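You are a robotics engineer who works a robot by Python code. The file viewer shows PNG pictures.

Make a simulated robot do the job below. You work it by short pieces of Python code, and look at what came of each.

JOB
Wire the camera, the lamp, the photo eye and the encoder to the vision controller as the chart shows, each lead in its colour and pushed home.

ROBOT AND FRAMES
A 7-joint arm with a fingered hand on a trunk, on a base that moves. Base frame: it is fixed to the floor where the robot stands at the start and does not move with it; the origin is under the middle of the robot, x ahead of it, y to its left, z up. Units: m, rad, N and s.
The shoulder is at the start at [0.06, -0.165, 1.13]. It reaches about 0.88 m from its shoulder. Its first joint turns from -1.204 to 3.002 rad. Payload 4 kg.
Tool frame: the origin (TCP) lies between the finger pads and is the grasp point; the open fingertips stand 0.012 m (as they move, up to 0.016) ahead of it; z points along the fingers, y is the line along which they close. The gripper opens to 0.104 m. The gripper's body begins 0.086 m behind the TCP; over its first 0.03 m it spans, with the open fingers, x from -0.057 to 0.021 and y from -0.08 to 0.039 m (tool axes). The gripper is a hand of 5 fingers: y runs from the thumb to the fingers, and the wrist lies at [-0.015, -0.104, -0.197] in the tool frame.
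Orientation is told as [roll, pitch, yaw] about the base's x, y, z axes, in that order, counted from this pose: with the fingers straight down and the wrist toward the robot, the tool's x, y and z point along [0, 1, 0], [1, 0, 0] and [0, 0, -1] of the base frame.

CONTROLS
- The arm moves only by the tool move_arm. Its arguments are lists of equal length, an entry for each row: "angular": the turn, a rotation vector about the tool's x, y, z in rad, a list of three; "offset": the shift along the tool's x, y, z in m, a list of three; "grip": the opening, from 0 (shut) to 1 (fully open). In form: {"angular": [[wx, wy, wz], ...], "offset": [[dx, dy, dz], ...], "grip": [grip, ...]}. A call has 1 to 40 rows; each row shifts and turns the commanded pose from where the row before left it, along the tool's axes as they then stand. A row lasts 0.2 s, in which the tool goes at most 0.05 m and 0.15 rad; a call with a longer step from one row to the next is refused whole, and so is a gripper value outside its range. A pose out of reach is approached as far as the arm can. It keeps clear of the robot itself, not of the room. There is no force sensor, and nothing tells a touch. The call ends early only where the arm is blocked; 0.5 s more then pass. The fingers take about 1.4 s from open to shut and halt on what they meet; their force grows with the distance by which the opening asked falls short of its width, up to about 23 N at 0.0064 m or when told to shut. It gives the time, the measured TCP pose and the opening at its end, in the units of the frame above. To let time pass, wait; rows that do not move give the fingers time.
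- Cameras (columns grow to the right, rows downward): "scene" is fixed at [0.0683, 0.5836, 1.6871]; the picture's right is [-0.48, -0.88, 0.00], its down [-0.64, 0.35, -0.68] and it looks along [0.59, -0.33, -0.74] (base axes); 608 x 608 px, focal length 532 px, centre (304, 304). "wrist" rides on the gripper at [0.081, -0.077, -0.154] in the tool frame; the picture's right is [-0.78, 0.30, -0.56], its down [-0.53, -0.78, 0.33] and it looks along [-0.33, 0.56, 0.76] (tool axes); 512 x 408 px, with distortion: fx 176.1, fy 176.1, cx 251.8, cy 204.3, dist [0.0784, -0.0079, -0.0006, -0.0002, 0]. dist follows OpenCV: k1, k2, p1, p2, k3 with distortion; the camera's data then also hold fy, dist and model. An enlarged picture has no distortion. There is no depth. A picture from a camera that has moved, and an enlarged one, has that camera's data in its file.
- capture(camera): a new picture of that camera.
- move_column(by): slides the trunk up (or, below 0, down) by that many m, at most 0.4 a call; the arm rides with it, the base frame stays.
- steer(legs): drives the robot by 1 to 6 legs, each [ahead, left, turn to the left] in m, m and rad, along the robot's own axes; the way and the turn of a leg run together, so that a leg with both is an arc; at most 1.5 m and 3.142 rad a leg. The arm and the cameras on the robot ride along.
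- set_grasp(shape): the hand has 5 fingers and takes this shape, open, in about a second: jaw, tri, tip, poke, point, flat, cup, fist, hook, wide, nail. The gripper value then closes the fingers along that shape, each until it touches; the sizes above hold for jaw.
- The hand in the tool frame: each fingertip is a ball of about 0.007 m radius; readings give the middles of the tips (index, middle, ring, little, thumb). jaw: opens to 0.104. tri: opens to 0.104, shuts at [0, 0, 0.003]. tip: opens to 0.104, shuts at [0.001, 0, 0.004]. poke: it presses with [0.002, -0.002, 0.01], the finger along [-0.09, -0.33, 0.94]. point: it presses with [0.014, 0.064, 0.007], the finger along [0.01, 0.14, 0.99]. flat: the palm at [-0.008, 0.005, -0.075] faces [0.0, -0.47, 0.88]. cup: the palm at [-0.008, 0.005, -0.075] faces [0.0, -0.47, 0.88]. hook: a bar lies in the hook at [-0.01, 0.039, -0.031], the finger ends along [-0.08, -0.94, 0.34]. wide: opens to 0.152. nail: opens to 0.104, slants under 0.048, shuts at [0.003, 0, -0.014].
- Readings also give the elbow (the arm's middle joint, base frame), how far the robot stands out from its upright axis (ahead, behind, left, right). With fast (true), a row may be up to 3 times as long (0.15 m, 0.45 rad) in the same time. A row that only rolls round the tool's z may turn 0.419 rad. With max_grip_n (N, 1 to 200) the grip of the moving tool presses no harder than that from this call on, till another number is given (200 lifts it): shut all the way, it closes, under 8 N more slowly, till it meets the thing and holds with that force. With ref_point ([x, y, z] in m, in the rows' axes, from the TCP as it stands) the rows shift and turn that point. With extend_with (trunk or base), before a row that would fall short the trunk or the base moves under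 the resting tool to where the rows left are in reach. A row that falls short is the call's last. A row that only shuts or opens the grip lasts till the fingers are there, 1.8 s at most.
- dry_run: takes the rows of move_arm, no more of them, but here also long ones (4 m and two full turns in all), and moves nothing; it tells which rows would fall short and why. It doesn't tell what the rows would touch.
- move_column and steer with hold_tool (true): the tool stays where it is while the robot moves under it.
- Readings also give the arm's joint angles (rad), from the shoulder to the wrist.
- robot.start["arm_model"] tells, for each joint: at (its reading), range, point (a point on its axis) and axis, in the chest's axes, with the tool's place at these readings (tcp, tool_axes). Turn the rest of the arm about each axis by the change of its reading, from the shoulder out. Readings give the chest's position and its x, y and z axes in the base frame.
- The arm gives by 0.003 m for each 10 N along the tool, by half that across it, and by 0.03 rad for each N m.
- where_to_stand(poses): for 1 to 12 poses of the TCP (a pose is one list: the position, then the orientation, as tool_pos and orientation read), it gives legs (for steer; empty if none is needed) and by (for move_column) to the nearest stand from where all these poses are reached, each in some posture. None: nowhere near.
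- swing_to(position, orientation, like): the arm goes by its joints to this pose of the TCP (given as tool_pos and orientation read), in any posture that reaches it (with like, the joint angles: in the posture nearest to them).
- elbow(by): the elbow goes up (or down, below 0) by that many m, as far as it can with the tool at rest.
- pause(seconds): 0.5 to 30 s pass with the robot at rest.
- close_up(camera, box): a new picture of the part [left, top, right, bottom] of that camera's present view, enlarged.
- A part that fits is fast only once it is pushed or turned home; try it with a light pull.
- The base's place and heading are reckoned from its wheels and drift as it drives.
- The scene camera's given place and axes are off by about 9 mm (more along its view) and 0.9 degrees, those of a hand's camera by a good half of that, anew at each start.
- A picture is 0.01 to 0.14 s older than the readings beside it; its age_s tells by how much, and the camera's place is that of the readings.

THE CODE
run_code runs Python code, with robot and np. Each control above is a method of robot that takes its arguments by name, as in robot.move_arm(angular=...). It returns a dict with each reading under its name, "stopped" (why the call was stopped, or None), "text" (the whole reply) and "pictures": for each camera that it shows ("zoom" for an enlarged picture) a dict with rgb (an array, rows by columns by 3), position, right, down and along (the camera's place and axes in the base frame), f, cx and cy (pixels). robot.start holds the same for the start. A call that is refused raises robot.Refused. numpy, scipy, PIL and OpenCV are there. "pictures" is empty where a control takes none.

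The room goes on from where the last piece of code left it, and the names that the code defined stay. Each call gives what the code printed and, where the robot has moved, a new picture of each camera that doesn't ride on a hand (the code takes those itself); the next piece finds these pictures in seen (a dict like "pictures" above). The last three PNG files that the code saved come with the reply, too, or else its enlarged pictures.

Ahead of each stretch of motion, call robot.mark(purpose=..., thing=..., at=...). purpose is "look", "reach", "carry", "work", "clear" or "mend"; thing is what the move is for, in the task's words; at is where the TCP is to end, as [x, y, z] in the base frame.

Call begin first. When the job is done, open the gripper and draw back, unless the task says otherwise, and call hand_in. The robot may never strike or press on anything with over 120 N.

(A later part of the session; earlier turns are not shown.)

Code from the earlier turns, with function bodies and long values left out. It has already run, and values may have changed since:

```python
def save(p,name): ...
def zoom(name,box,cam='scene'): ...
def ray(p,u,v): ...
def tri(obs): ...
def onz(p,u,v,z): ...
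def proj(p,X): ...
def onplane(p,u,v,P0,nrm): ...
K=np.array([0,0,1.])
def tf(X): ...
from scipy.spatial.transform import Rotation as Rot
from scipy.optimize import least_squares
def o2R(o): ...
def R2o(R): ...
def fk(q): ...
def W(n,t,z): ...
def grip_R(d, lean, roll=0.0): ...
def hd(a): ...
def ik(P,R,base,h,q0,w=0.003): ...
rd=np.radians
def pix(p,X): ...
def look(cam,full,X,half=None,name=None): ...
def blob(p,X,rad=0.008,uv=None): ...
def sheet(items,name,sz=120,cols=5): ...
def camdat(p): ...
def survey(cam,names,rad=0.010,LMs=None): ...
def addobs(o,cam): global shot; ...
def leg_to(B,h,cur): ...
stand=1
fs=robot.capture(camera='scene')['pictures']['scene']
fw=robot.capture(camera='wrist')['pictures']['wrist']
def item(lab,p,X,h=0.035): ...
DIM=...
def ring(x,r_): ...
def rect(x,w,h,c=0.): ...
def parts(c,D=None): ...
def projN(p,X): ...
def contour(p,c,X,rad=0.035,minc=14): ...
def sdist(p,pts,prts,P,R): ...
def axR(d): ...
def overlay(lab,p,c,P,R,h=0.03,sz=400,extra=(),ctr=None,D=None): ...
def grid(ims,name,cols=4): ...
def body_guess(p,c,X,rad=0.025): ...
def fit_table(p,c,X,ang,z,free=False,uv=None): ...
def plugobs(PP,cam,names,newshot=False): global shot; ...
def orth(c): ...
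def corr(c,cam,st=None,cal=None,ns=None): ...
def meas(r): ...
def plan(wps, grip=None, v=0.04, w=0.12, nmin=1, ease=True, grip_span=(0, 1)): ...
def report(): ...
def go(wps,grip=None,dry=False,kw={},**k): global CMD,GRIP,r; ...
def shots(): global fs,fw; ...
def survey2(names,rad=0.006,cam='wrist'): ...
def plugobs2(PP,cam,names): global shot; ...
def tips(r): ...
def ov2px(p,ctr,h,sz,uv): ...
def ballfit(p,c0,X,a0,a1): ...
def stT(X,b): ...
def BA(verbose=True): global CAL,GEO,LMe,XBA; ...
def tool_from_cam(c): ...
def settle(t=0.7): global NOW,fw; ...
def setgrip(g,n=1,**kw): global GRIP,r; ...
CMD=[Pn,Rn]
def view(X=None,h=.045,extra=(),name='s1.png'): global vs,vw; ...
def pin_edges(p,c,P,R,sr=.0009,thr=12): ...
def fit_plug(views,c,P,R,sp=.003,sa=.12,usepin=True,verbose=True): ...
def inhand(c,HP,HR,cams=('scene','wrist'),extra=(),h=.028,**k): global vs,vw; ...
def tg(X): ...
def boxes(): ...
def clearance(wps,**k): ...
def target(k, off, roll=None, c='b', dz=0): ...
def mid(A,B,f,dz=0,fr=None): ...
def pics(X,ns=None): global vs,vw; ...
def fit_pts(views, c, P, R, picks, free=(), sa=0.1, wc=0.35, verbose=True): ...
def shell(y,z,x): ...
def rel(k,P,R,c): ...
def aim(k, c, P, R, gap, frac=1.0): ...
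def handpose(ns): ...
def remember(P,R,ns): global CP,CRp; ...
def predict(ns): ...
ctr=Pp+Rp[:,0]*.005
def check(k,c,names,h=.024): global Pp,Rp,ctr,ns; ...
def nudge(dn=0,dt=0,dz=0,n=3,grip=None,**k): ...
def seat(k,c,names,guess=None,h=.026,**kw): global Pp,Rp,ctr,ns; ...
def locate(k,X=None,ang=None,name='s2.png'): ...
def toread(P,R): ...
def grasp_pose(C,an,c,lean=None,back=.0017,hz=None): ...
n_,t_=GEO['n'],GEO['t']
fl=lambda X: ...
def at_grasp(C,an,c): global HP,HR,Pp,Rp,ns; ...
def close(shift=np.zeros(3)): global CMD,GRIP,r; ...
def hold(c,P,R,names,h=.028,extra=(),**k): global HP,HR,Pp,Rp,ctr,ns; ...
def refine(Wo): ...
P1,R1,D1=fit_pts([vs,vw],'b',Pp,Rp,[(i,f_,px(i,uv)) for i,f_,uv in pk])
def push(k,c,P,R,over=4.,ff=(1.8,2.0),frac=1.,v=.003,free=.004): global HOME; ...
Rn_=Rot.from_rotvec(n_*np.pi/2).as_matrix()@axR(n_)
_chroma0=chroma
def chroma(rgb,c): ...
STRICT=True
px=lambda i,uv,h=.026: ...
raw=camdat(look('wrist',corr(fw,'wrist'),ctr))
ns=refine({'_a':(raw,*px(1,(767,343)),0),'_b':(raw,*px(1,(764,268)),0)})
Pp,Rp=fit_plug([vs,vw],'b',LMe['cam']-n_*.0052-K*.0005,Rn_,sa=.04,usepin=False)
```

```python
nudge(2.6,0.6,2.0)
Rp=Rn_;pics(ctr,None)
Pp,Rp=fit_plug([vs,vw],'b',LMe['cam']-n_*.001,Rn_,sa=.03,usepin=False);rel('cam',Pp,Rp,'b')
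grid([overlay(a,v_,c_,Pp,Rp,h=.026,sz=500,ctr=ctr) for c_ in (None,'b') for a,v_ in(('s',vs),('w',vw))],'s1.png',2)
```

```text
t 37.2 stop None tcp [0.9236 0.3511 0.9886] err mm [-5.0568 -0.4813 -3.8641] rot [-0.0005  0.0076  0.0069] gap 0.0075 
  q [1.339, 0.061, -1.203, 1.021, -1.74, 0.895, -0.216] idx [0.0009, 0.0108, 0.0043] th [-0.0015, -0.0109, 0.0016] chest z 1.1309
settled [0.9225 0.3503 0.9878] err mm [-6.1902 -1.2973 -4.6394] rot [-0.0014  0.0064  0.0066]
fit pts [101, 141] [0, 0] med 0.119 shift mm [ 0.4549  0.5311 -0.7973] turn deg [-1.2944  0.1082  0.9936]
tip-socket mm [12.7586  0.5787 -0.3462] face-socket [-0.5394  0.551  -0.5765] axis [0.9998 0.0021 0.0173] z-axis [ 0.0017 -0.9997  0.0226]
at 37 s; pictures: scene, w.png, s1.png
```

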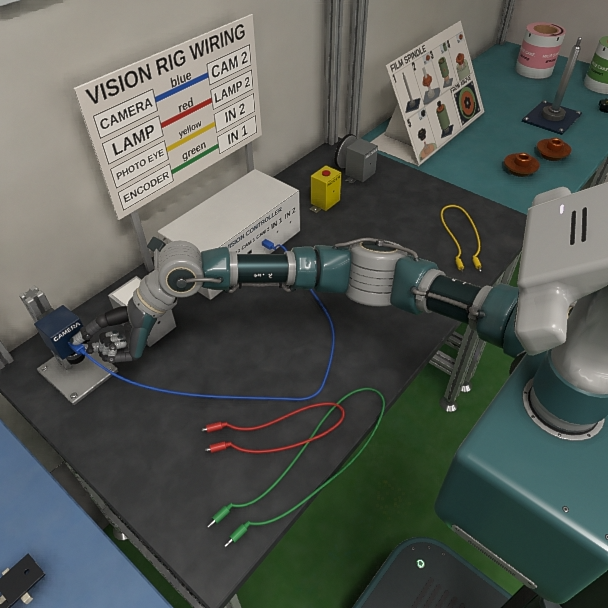

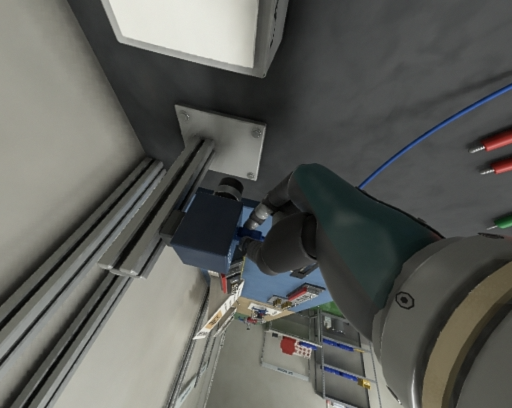

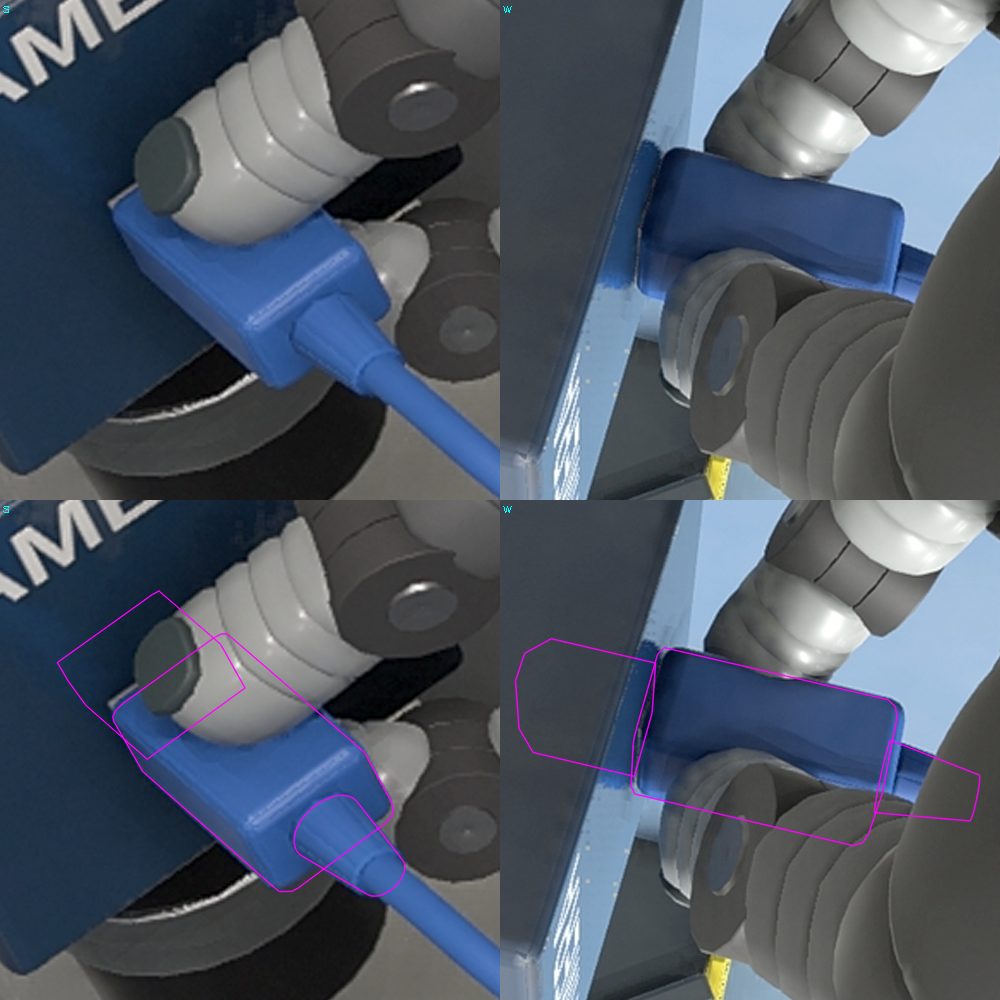

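```python
def tug(k,c,thing,extra=.6):
    global P_before
    robot.mark(purpose='work',thing='light pull on '+thing,at=fl(HOME[0]))
    Rb=Rot.from_rotvec([0,0,CAL['st'].get(stand,np.zeros(3))[2]]).as_matrix()
    ctr_=LMe[k]-n_*.012;pics(ctr_,None);b=vs
    go([(HOME[0]-Rb.T@n_*extra*1e-3,HOME[1])],nmin=3,ease=False);settle()
    pics(ctr_,None)
    grid([overlay(a,v_,None,ctr_,np.eye(3),h=.026,sz=420,ctr=ctr_) for a,v_ in(('pushed',b),('pulled',vs),('w',vw)) if v_],'s1.png',3)
    if vs:
        A_,sc_=contour(b,c,ctr_,.03);B_,_=contour(vs,c,ctr_,.03)
        if len(A_) and len(B_):
            from scipy.spatial import cKDTree
            print('outline change mm (median, 75%)',np.percentile(cKDTree(A_).query(B_)[0],[50,75])/sc_*1e3)
tug('cam','b','the blue plug in the camera')
```

```text
t 38.6 stop None tcp [0.9205 0.3509 0.9882] err mm [-0.671   1.7981 -0.2641] rot [ 0.0028 -0.0019  0.0059] gap 0.0074 
  q [1.333, 0.082, -1.211, 1.068, -1.763, 0.883, -0.182] idx [0.0026, 0.0094, 0.0036] th [0.0008, -0.0108, 0.0025] chest z 1.1308
settled [0.9194 0.35   0.9862] err mm [-1.7555  0.9382 -2.2864] rot [ 0.0019 -0.0014  0.0019]
outline change mm (median, 75%) [0.4673 0.674 ]
at 39 s; pictures: scene, w.png, s1.png
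```

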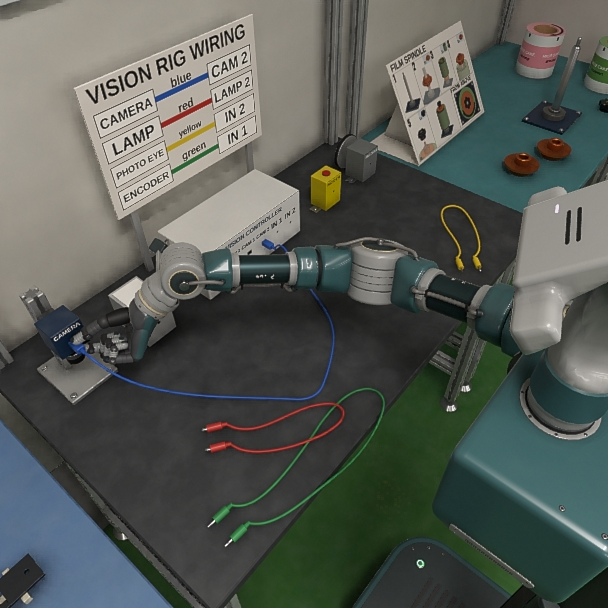

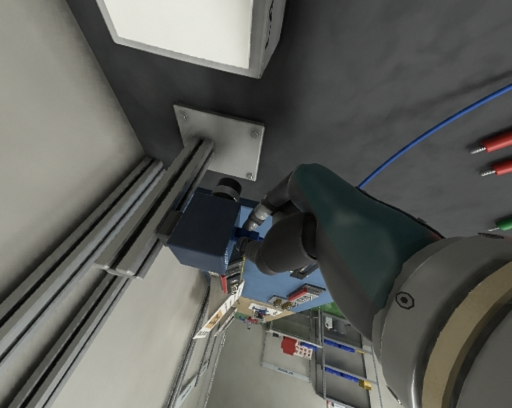

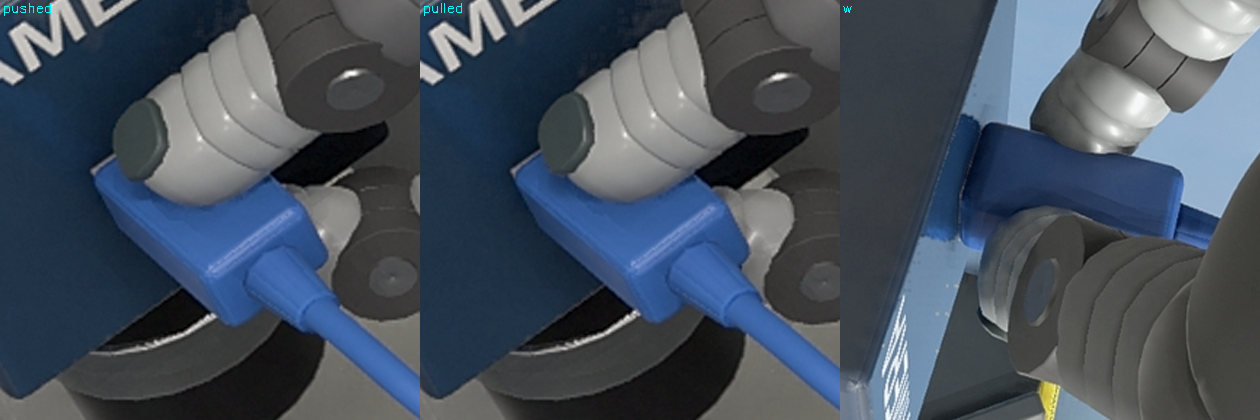

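```python
ctr=LMe['cam']-n_*.012;pics(ctr,None)
def scene_seat(k,c,p,R0_,gap0=.0005):
    # plug on the socket's axis: gap, yaw and pitch from the scene picture alone
    pts,sc_=contour(p,c,LMe[k]-n_*.013,.03);prt=parts(c)[:2]
    def un(x): R=Rot.from_rotvec(K*x[1]*.03-t_*x[2]*.03).as_matrix()@R0_;return LMe[k]+R[:,0]*(-gap0-x[0]*1e-3),R
    x=np.zeros(3)
    for lim,fs_ in((.003,.6),(.001,.2),(.0005,.12)):
        sel=pts[np.abs(sdist(p,pts,prt,*un(x)))/sc_<lim]
        o=least_squares(lambda x:np.r_[sdist(p,sel,prt,*un(x))/sc_*1e3,x*.03],x,loss='cauchy',f_scale=fs_);x=o.x
    print(k,'gap mm %.2f yaw %.3f pitch %.3f'%(gap0*1e3+x[0],x[1]*.03,x[2]*.03),'n',len(sel),'med %.2f'%np.median(abs(o.fun)));return un(x)
Pa,Ra=scene_seat('cam','b',vs,Rn_)
pc2=corr(look('scene',corr(fs,'scene'),LMe['C2']-n_*.012),'scene');Pb,Rb_=scene_seat('C2','b',pc2,Rn_)
grid([overlay('cam',vs,'b',Pa,Ra,h=.022,sz=600,ctr=ctr),overlay('w',vw,None,Pa,Ra,h=.012,sz=600,ctr=LMe['cam']),overlay('C2',pc2,'b',Pb,Rb_,h=.022,sz=600,ctr=LMe['C2']-n_*.012),overlay('C2',pc2,None,Pb,Rb_,h=.022,sz=600,ctr=LMe['C2']-n_*.012)],'s1.png',2)
```

```text
cam gap mm -1.12 yaw 0.011 pitch 0.069 n 94 med 0.08
C2 gap mm 0.88 yaw -0.015 pitch -0.030 n 89 med 0.09
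at 39 s; pictures: w.png, s1.png
```

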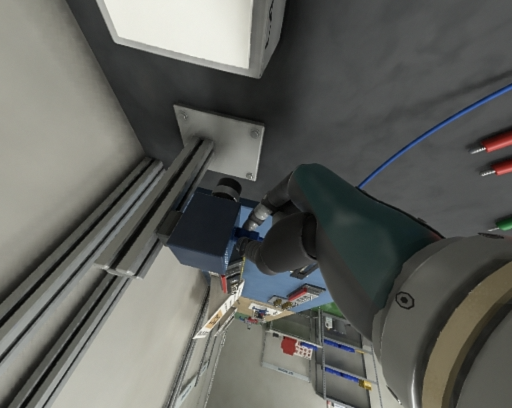

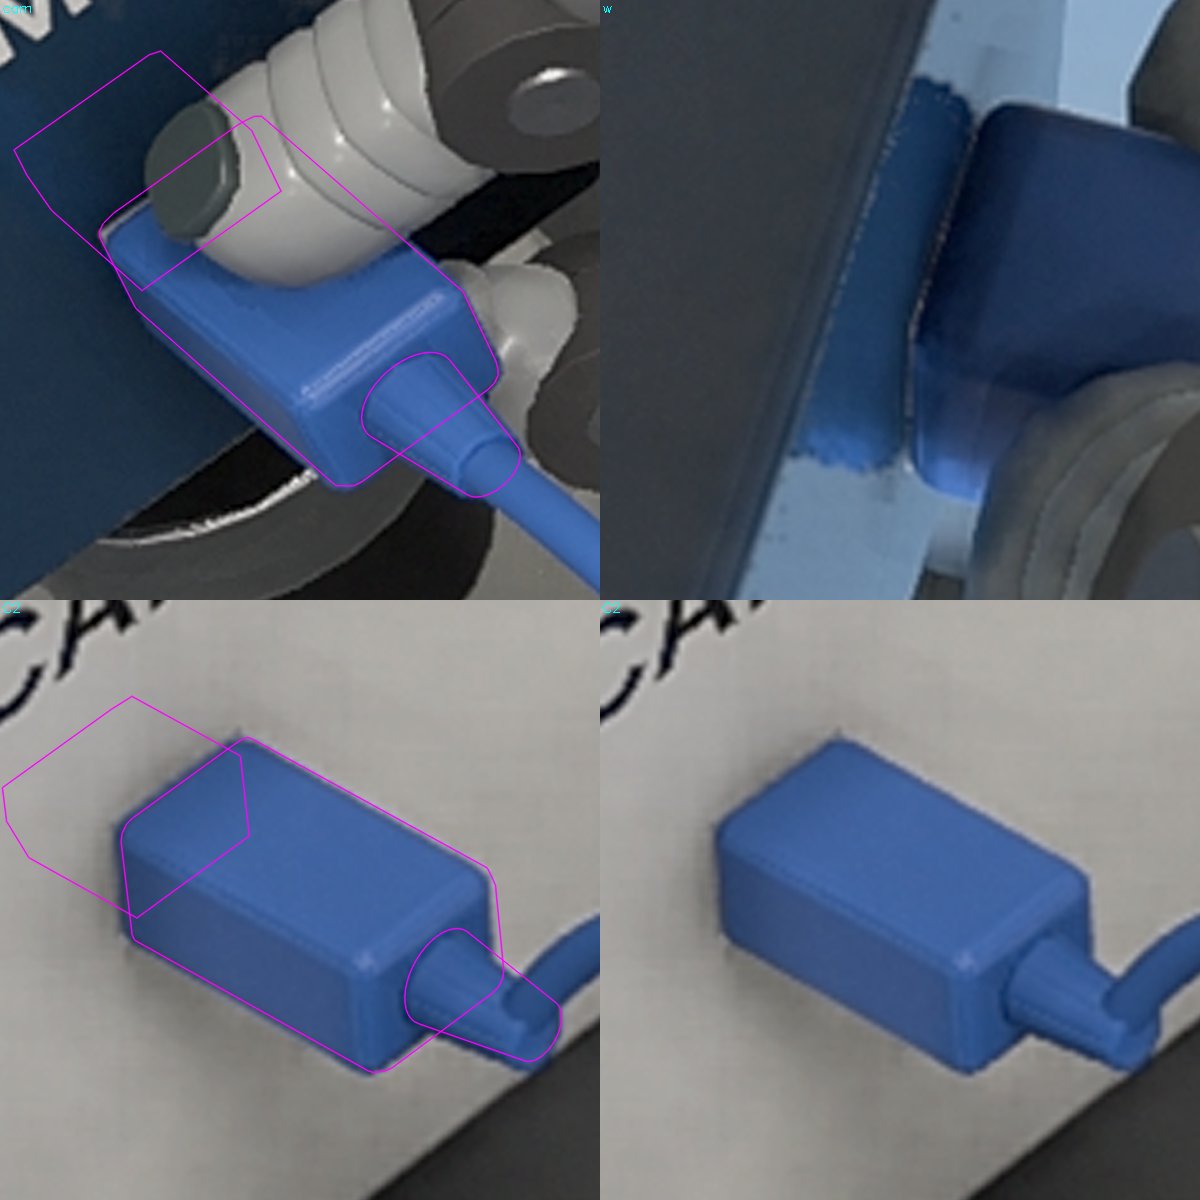

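```python
b_s,b_w=vs,vw
nudge(-1.2,0,0,n=2);pics(ctr,None)
from scipy.spatial import cKDTree
A_,sc_=contour(b_s,'b',ctr,.03);B_,_=contour(vs,'b',ctr,.03);print(np.percentile(cKDTree(A_).query(B_)[0],[50,75])/sc_*1e3)
grid([overlay('before',b_s,None,Pa,Ra,h=.022,sz=600,ctr=ctr),overlay('after',vs,None,Pa,Ra,h=.022,sz=600,ctr=ctr),overlay('w',b_w,None,Pa,Ra,h=.018,sz=600,ctr=ctr+n_*.006),overlay('w',vw,None,Pa,Ra,h=.018,sz=600,ctr=ctr+n_*.006)],'s1.png',2)
```

```text
t 39.0 stop None tcp [0.9201 0.3508 0.9884] err mm [ 0.0841  1.7694 -0.0641] rot [ 0.0023 -0.002  -0.0001] gap 0.0072 
  q [1.333, 0.086, -1.211, 1.075, -1.766, 0.883, -0.175] idx [0.0026, 0.0094, 0.0036] th [0.0008, -0.0108, 0.0025] chest z 1.1308
settled [0.9195 0.3504 0.9856] err mm [-0.5034  1.2974 -2.8967] rot [-0.0004 -0.0028  0.0023]
[0.2644 0.3739]
at 39 s; pictures: scene, w.png, s1.png
```

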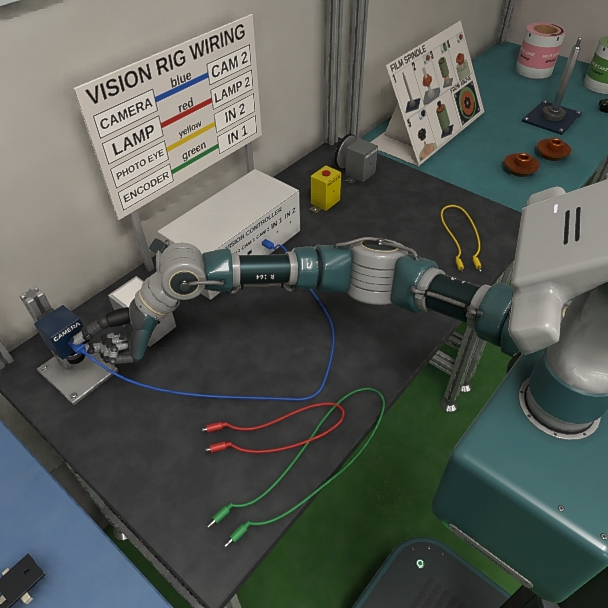

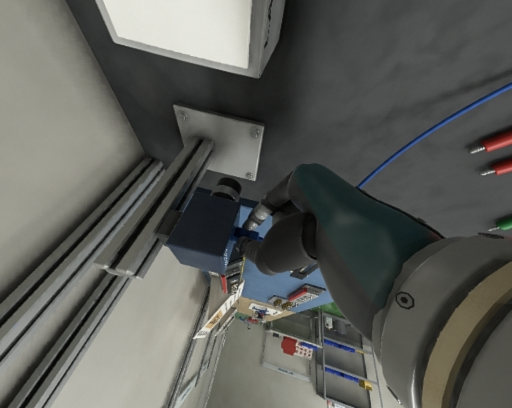

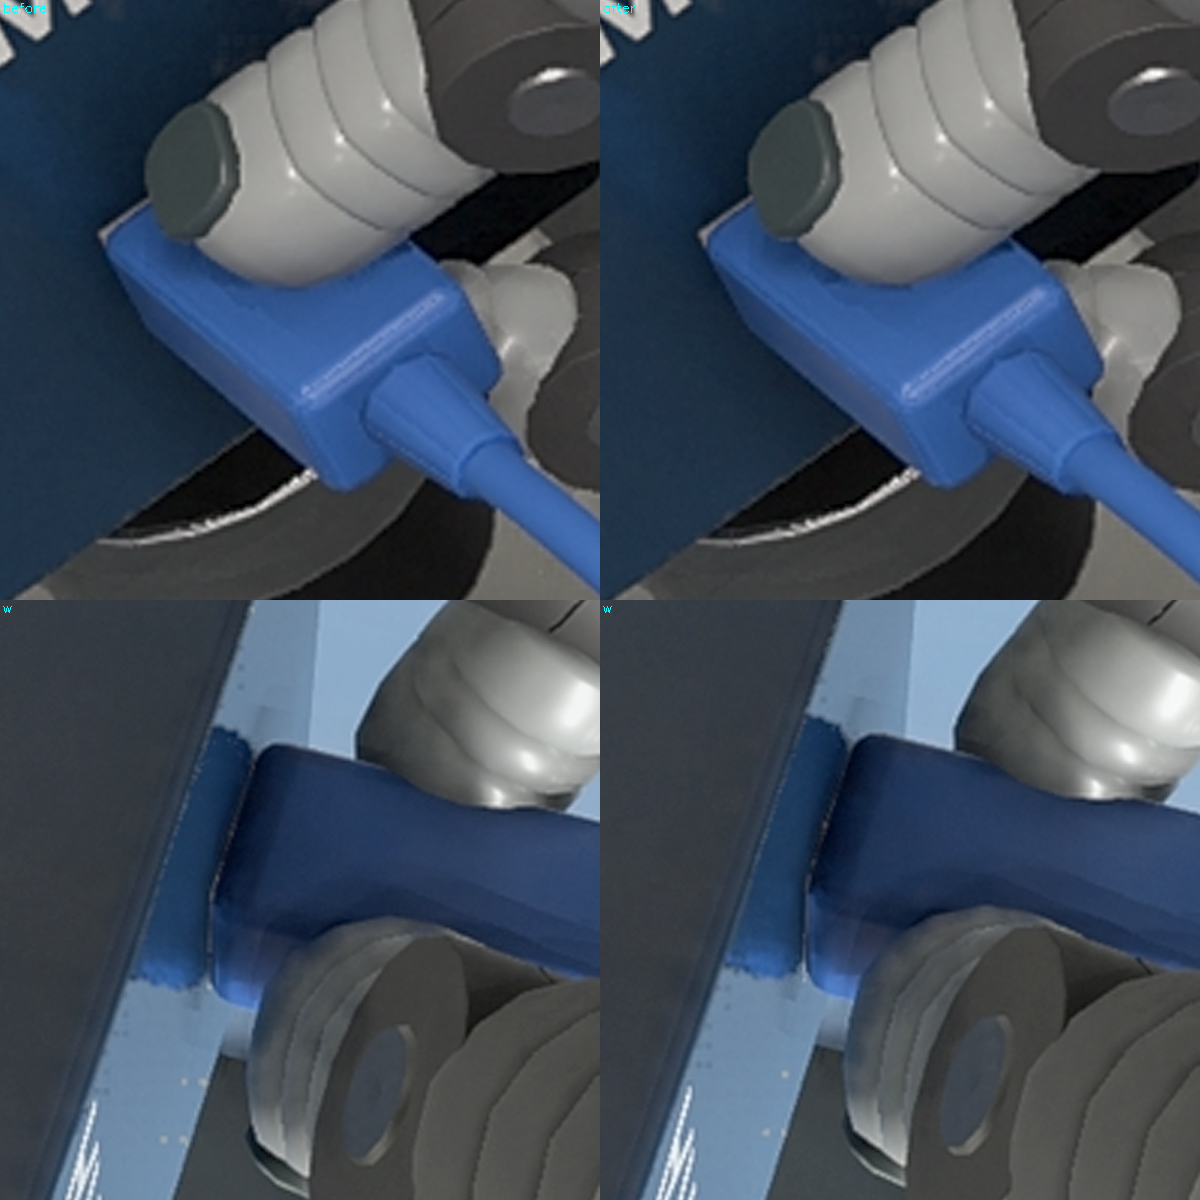

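```python
STRICT=False
C,an=locate('r1');G=grasp_pose(C,an,'r',back=.002,hz=.0116)
A1=(CMD[0]-t_*.022-n_*.006,CMD[1]);A2=(CMD[0]-t_*.03-n_*.025+K*.05,CMD[1]);H=(G[0]+K*.045,G[1])
wps=[A1,A2,mid(A2,H,.6,.04,.65),H,G]
clearance(wps);go(wps,dry=True)
```

```text
r1 [0.7046 0.2714 0.8562] 56.448231850132025 0.09389145848031233
{'cam': (0.011, 0, 1), 'table': (0.0011, 19, 0)}
20 rows every row is in reach
fingertips at the last pose, as now bent (base frame): [[0.572, 0.502, 0.858], [0.551, 0.465, 0.908], [0.546, 0.447, 0.905], [0.542, 0.436, 0.903], [0.552, 0.504, 0.859]]
at 39 s; pictures: scene, w.png, s2.png
```

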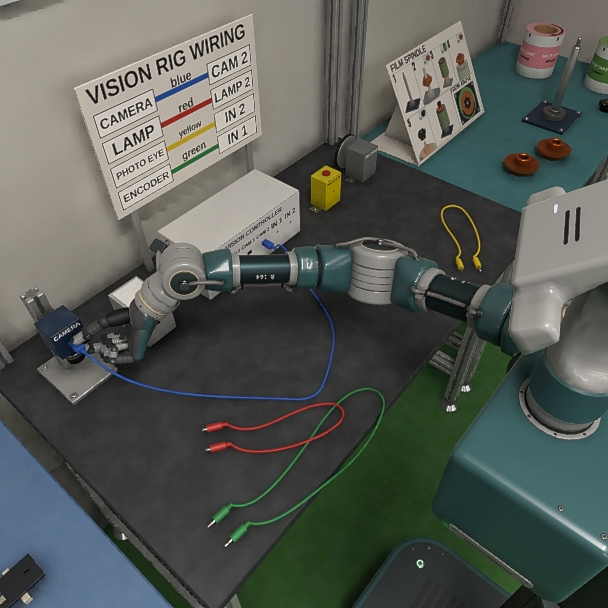

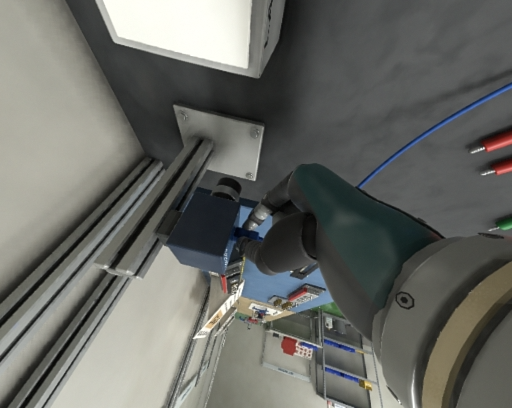

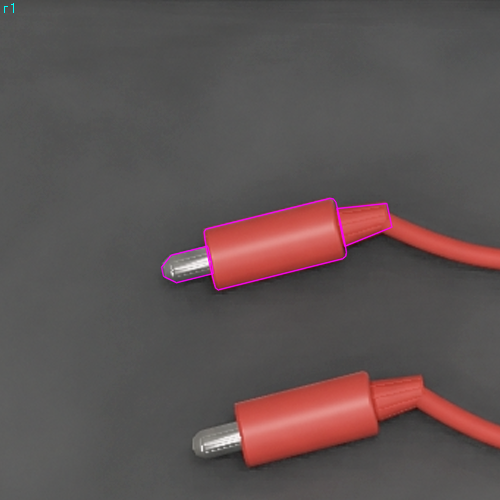

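```python
robot.mark(purpose='clear',thing='blue plug in the camera',at=fl(A2[0]))
setgrip(0.23)
go([A1,A2],v=.02)
robot.mark(purpose='reach',thing='red lead, plug for LAMP 2',at=fl(G[0]))
go(wps[2:],v=.035);settle()
Wo=at_grasp(C,an,'r')
```

```text
t 40.7 stop None tcp [0.9185 0.3491 0.988 ] err mm [-1.5338  0.028  -0.4641] rot [ 0.0025 -0.0009  0.0009] gap 0.0227 
  q [1.332, 0.087, -1.211, 1.08, -1.766, 0.885, -0.173] idx [0.0008, 0.0198, 0.0038] th [0.0004, -0.0204, 0.0033] chest z 1.1302
t 43.1 stop None tcp [0.8966 0.3192 1.0372] err mm [ 1.1766  0.4709 -1.2641] rot [0.0026 0.0002 0.0038] gap 0.0227 
  q [1.384, 0.206, -1.19, 1.281, -1.765, 0.967, -0.054] idx [0.0008, 0.0198, 0.0038] th [0.0004, -0.0204, 0.0033] chest z 1.1302
t 47.1 stop None tcp [0.7001 0.269  0.8621] err mm [-3.3339 -0.7063  0.4321] rot [ 0.0004 -0.0038  0.0063] gap 0.0227 
  q [1.607, 0.106, -1.934, 1.946, -2.445, 1.525, -0.365] idx [0.0008, 0.0198, 0.0038] th [0.0013, -0.0204, 0.003] chest z 1.1302
settled [0.6997 0.2679 0.8628] err mm [-3.7211 -1.8685  1.1221] rot [-0.0002 -0.0053  0.0032]
refine ['L1', 'L2', 'C1', 'I1', 'I2', 'eye', 'lamp'] [ 0.503   2.5027 -0.2261  0.4218  0.0188  1.0119] res 0.3
wrist sees plug [0.0754 0.0034 0.    ] 56.503426618254956 0.07061464518493496
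tips z [0.0097 0.0105] tips mid - plug (along, left, up) mm [-0.3399  2.5258  3.9777]
at 47 s; pictures: scene, sheet.png, w.png, s1.png
```

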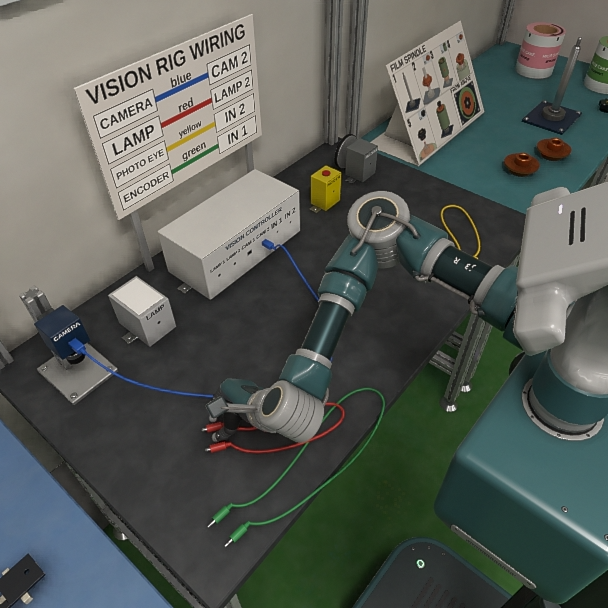

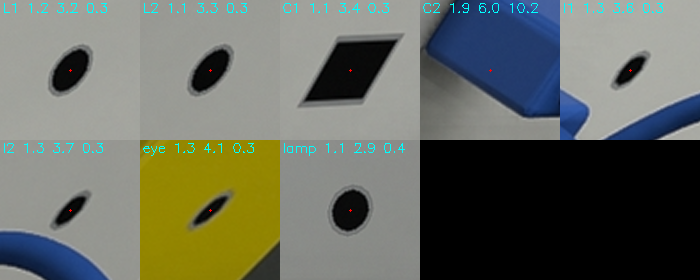

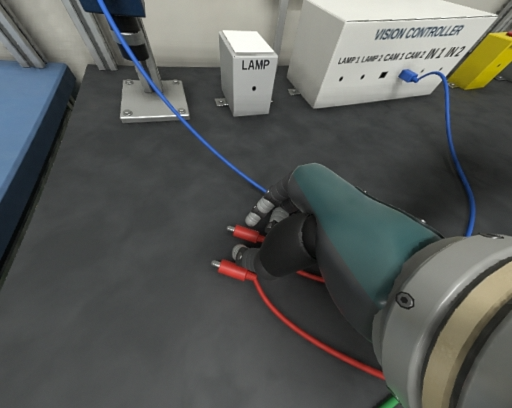

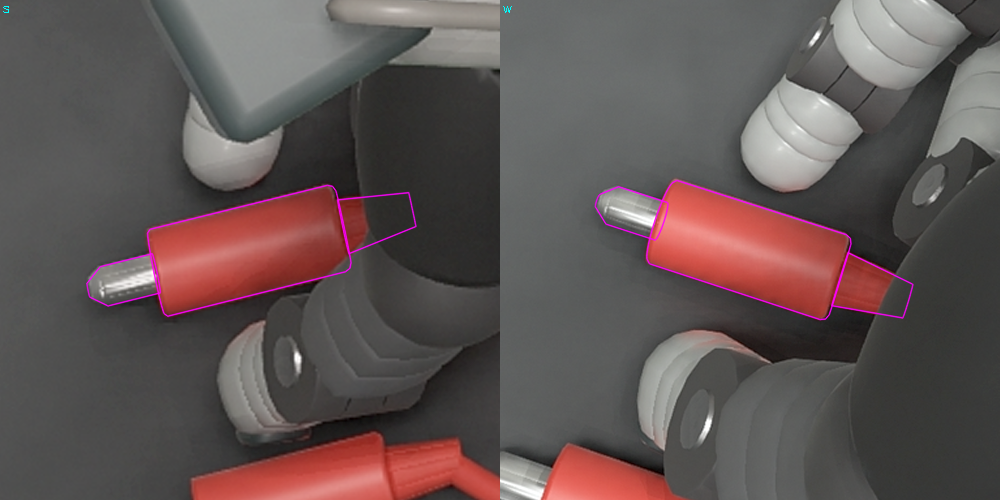

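```python
close(-Rp[:,1]*.0018-K*.0013)
hold('r',Pp,Rp,['L1','L2','C1','I1','I2','lamp'],sa=.08)
print(tf(Pp),tf(Rp[:,0]))
```

```text
t 48.0 stop None tcp [0.7026 0.2697 0.8612] err mm [-2.34    0.9518  0.8321] rot [-0.0007 -0.0055  0.0063] gap 0.0163 
  q [1.606, 0.106, -1.937, 1.939, -2.449, 1.518, -0.368] idx [0.0011, 0.0089, 0.0017] th [0.0017, -0.0098, 0.0011] chest z 1.1301
settled [0.7033 0.2694 0.8608] err mm [-1.6262  0.6681  0.4137] rot [ 0.0009 -0.0058  0.0045]
refine ['L1', 'L2', 'C1', 'I1', 'I2', 'lamp'] [-0.2476  0.7169 -0.0061 -1.0117 -0.3489 -0.2785] res 0.5
fit pts [84, 139] [40, 38] med 0.044 shift mm [-0.6189  0.7104 -0.7348] turn deg [ 0.0003 -1.1944  0.8049]
in tool [ 0.0107 -0.0008  0.0121] [ 0.8748 -0.0098  0.4844] [ 0.4845  0.005  -0.8748]
[0.7111 0.2832 0.8557] [0.5408 0.8409 0.0208]
at 48 s; pictures: scene, sheet.png, w.png, s1.png
```

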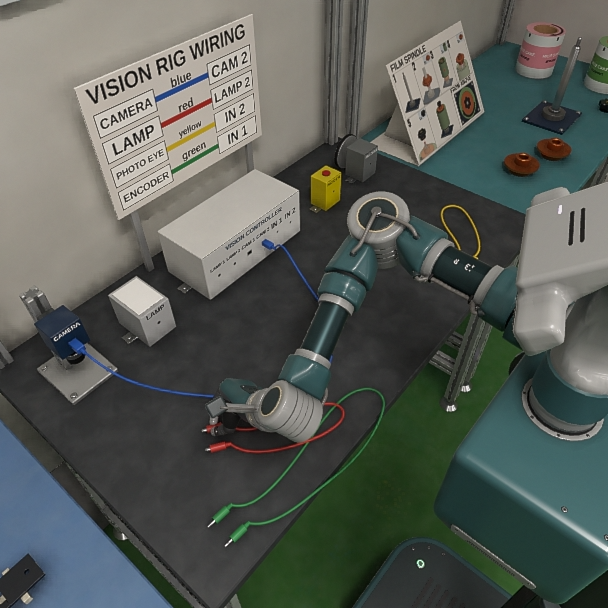

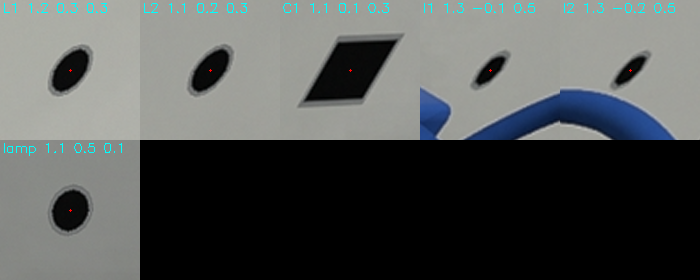

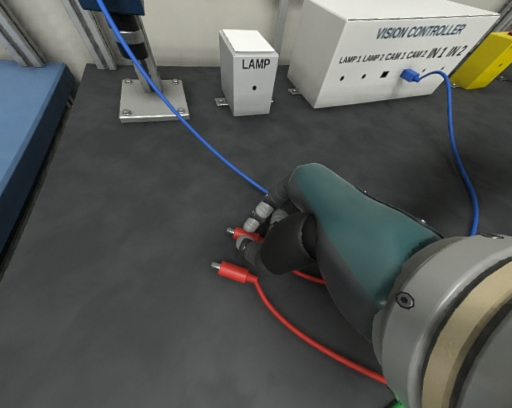

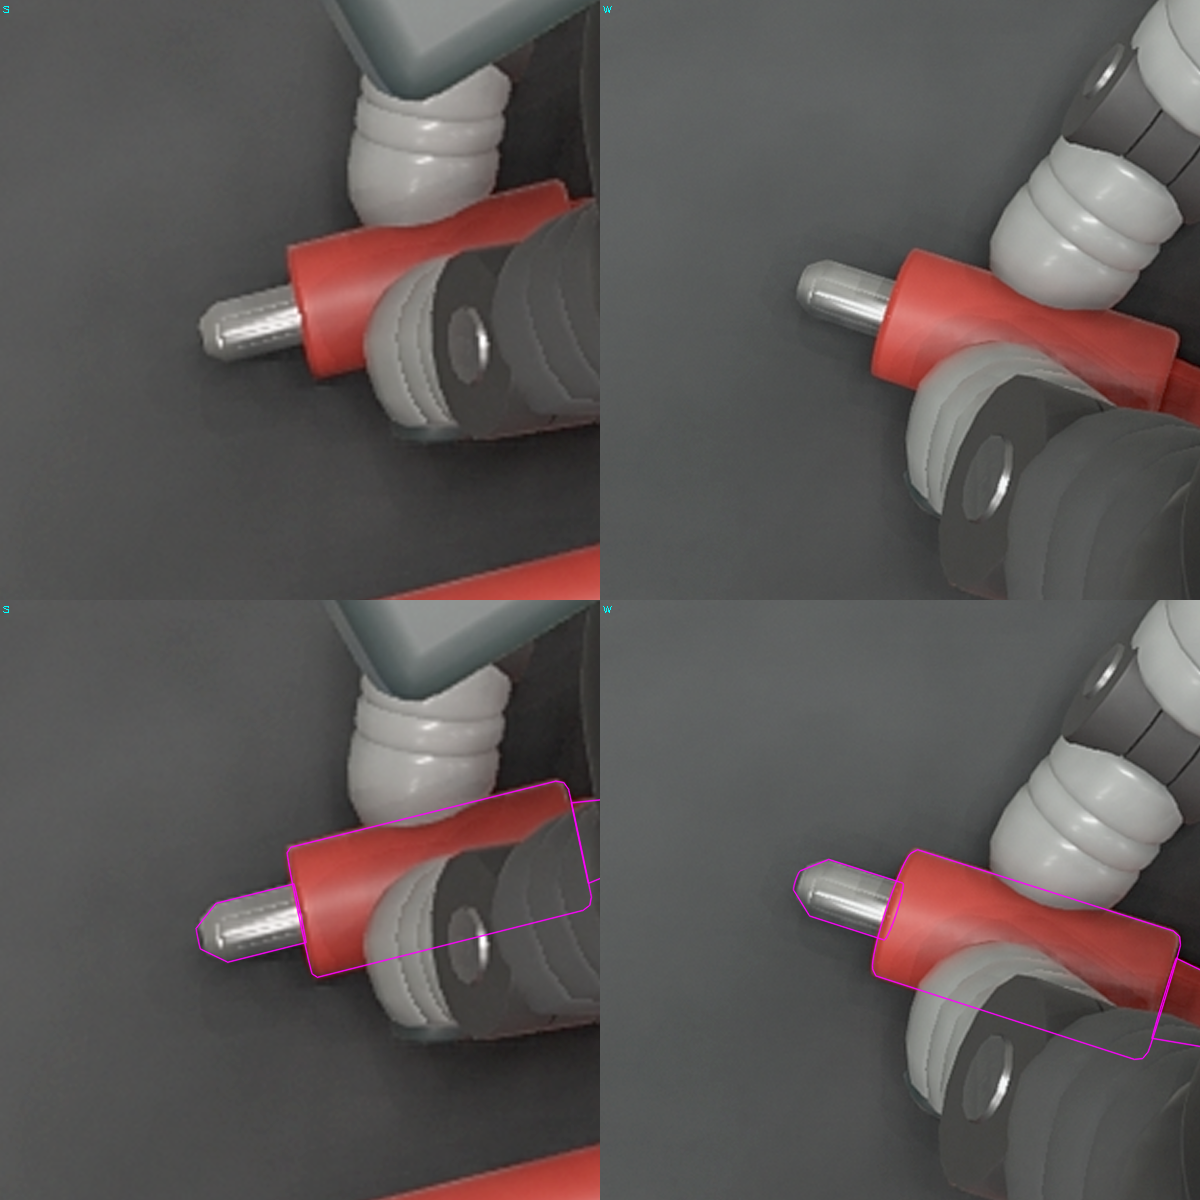

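```python
robot.mark(purpose='carry',thing='red lead to LAMP 2',at=fl(target('L2',0,rd(35),'r')[0]))
go([(CMD[0]+K*.024,CMD[1])],v=.008,ease=False);settle()
hold('r',None,None,['L1','L2','C1','I1','I2','lamp'],sa=.08)
print(tf(Pp),tf(Rp[:,0]))
```

```text
t 49.3 stop None tcp [0.7033 0.2682 0.8836] err mm [-1.6049 -0.5006 -0.7679] rot [-0.0024 -0.0008  0.0033] gap 0.0 
  q [1.644, 0.119, -1.897, 1.96, -2.398, 1.536, -0.393] idx [0.0017, 0.0078, 0.0048] th [-0.0001, -0.0058, 0.0028] chest z 1.1304
settled [0.7044 0.2671 0.8837] err mm [-0.5589 -1.592  -0.6993] rot [-0.0009 -0.0032  0.0047]
refine ['L1', 'L2', 'C1', 'I1', 'I2', 'lamp'] [-1.5135  1.9737  0.0227 -0.7877 -0.0033 -1.5174] res 0.3
fit pts [3, 31] [0, 15] med 0.187 shift mm [ 0.5597 -0.7103 -0.8944] turn deg [-0.      1.4762 19.5411]
in tool [ 0.0091 -0.0044  0.0126] [ 0.8098 -0.3438  0.4754] [ 0.5064  0.0004 -0.8623]
[0.7078 0.2836 0.8773] [ 0.2294  0.9733 -0.0078]
at 49 s; pictures: scene, sheet.png, w.png, s1.png
```

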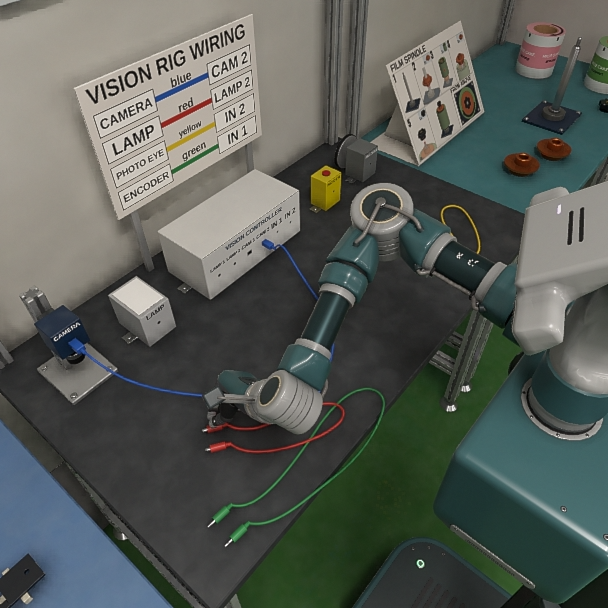

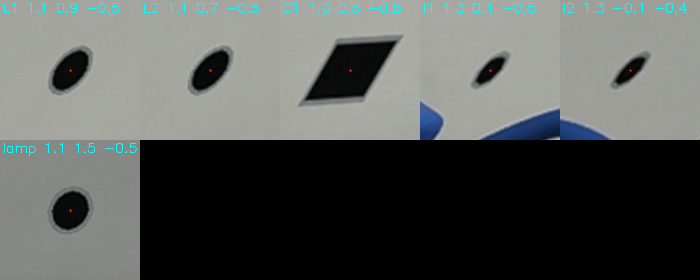

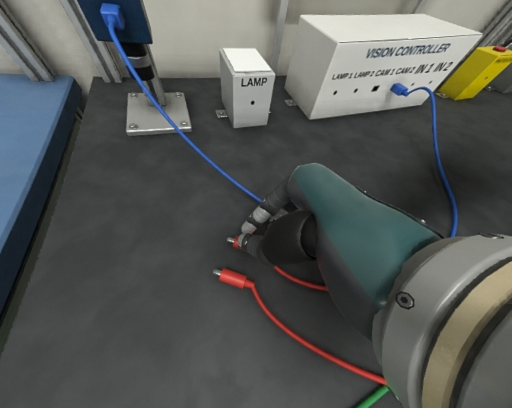

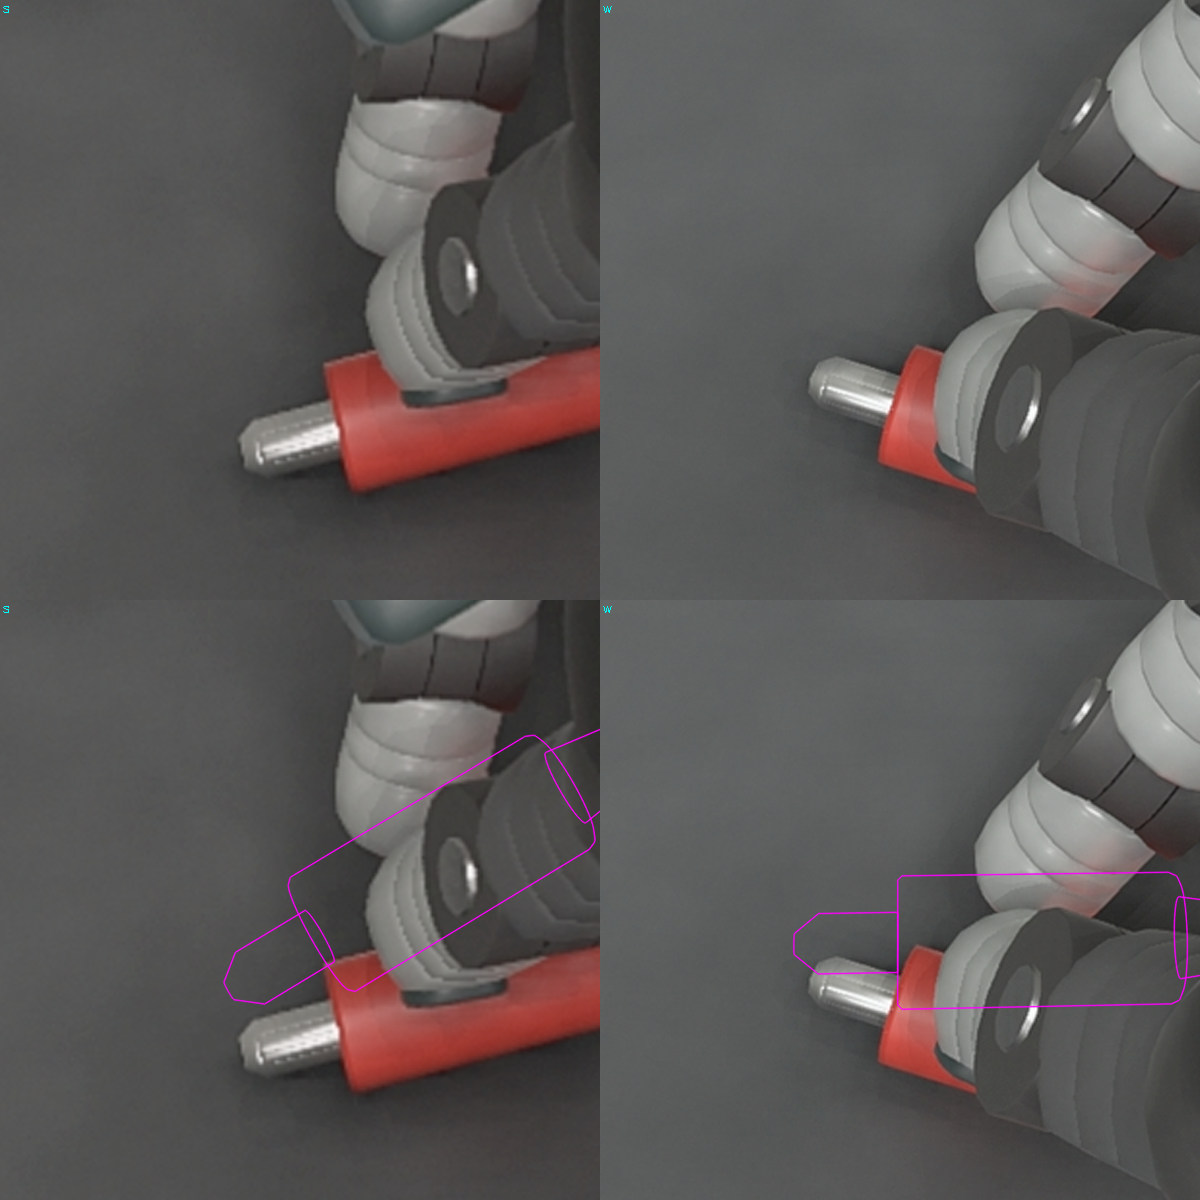

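```python
robot.mark(purpose='mend',thing='red lead, new grip on the plug for LAMP 2',at=fl(G[0]))
r=robot.set_grasp(shape='nail');GRIP=1.;print(r['fingertips'],r['finger_gap'])
setgrip(0.23);settle();print(r['fingertips'])
def tips_true(ns=None):
    Pt,Rt=tool_from_cam(corr(fw,'wrist',cal={'wrist':np.zeros(6),'st':CAL['st']},ns=ns));return np.array(r['fingertips'])@Rt.T+Pt
ns=refine(survey2(['L1','L2','C1','I1','I2','lamp'],0.004));tp=tips_true(ns);ctr=(tp[0]+tp[4])/2;pics(ctr,ns)
grid([overlay(a,v_,None,ctr,np.eye(3),h=.04,sz=600,ctr=ctr,extra=tp) for a,v_ in(('s',vs),('w',vw))],'s1.png',2)
```

```text
[[-0.0003, 0.056, 0.0027], [-0.0104, -0.0038, -0.0465], [-0.0251, -0.0067, -0.0553], [-0.0362, -0.0082, -0.0626], [-0.0004, -0.0566, 0.0021]] 0.0986
t 52.5 stop None tcp [0.7034 0.2682 0.8835] err mm [-1.5113 -0.5359 -0.8679] rot [-0.0024 -0.0008  0.0033] gap 0.024 
  q [1.644, 0.119, -1.897, 1.96, -2.398, 1.536, -0.393] idx [0.0026, 0.0189, -0.0142] th [0.0029, -0.0202, -0.0143] chest z 1.1304
settled [0.7044 0.2671 0.8835] err mm [-0.5182 -1.6066 -0.8797] rot [-0.001  -0.0035  0.0046]
[[0.0026, 0.0189, -0.0142], [-0.0104, -0.0038, -0.0465], [-0.0258, -0.0067, -0.0569], [-0.0362, -0.0082, -0.0626], [0.0029, -0.0202, -0.0143]]
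refine ['L1', 'L2', 'C1', 'I1', 'I2', 'lamp'] [-1.5217  2.0147  0.0427 -0.7651 -0.0299 -1.4648] res 0.4
at 52 s; pictures: scene, sheet.png, w.png, s1.png
```

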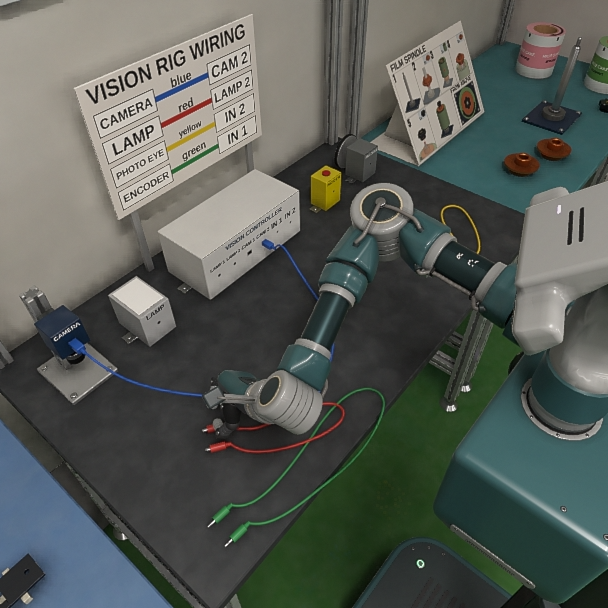

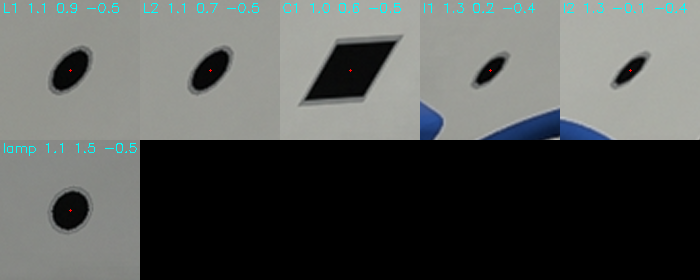

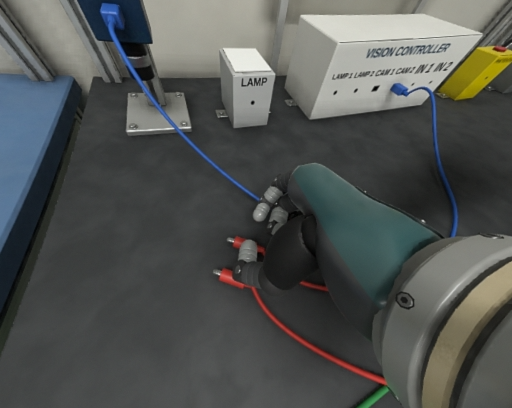

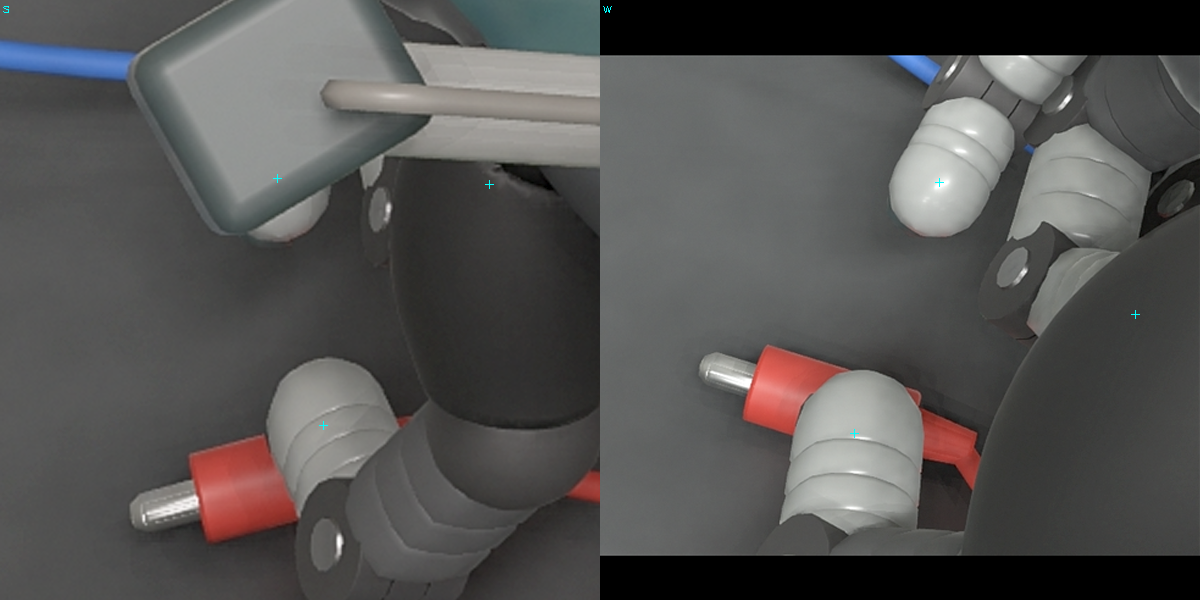

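```python
vw2=corr(look('wrist',corr(fw,'wrist'),ctr,half=70),'wrist',ns=ns);vs2=corr(look('scene',corr(fs,'scene'),ctr,half=50),'scene')
grid([overlay(a,v_,None,ctr,np.eye(3),h=.065,sz=700,ctr=ctr,extra=tp) for a,v_ in(('s',vs2),('w',vw2))],'s1.png',2)
Pt,Rt=tool_from_cam(corr(fw,'wrist',cal={'wrist':np.zeros(6),'st':CAL['st']},ns=ns))
```

```text
at 52 s; pictures: s1.png
```

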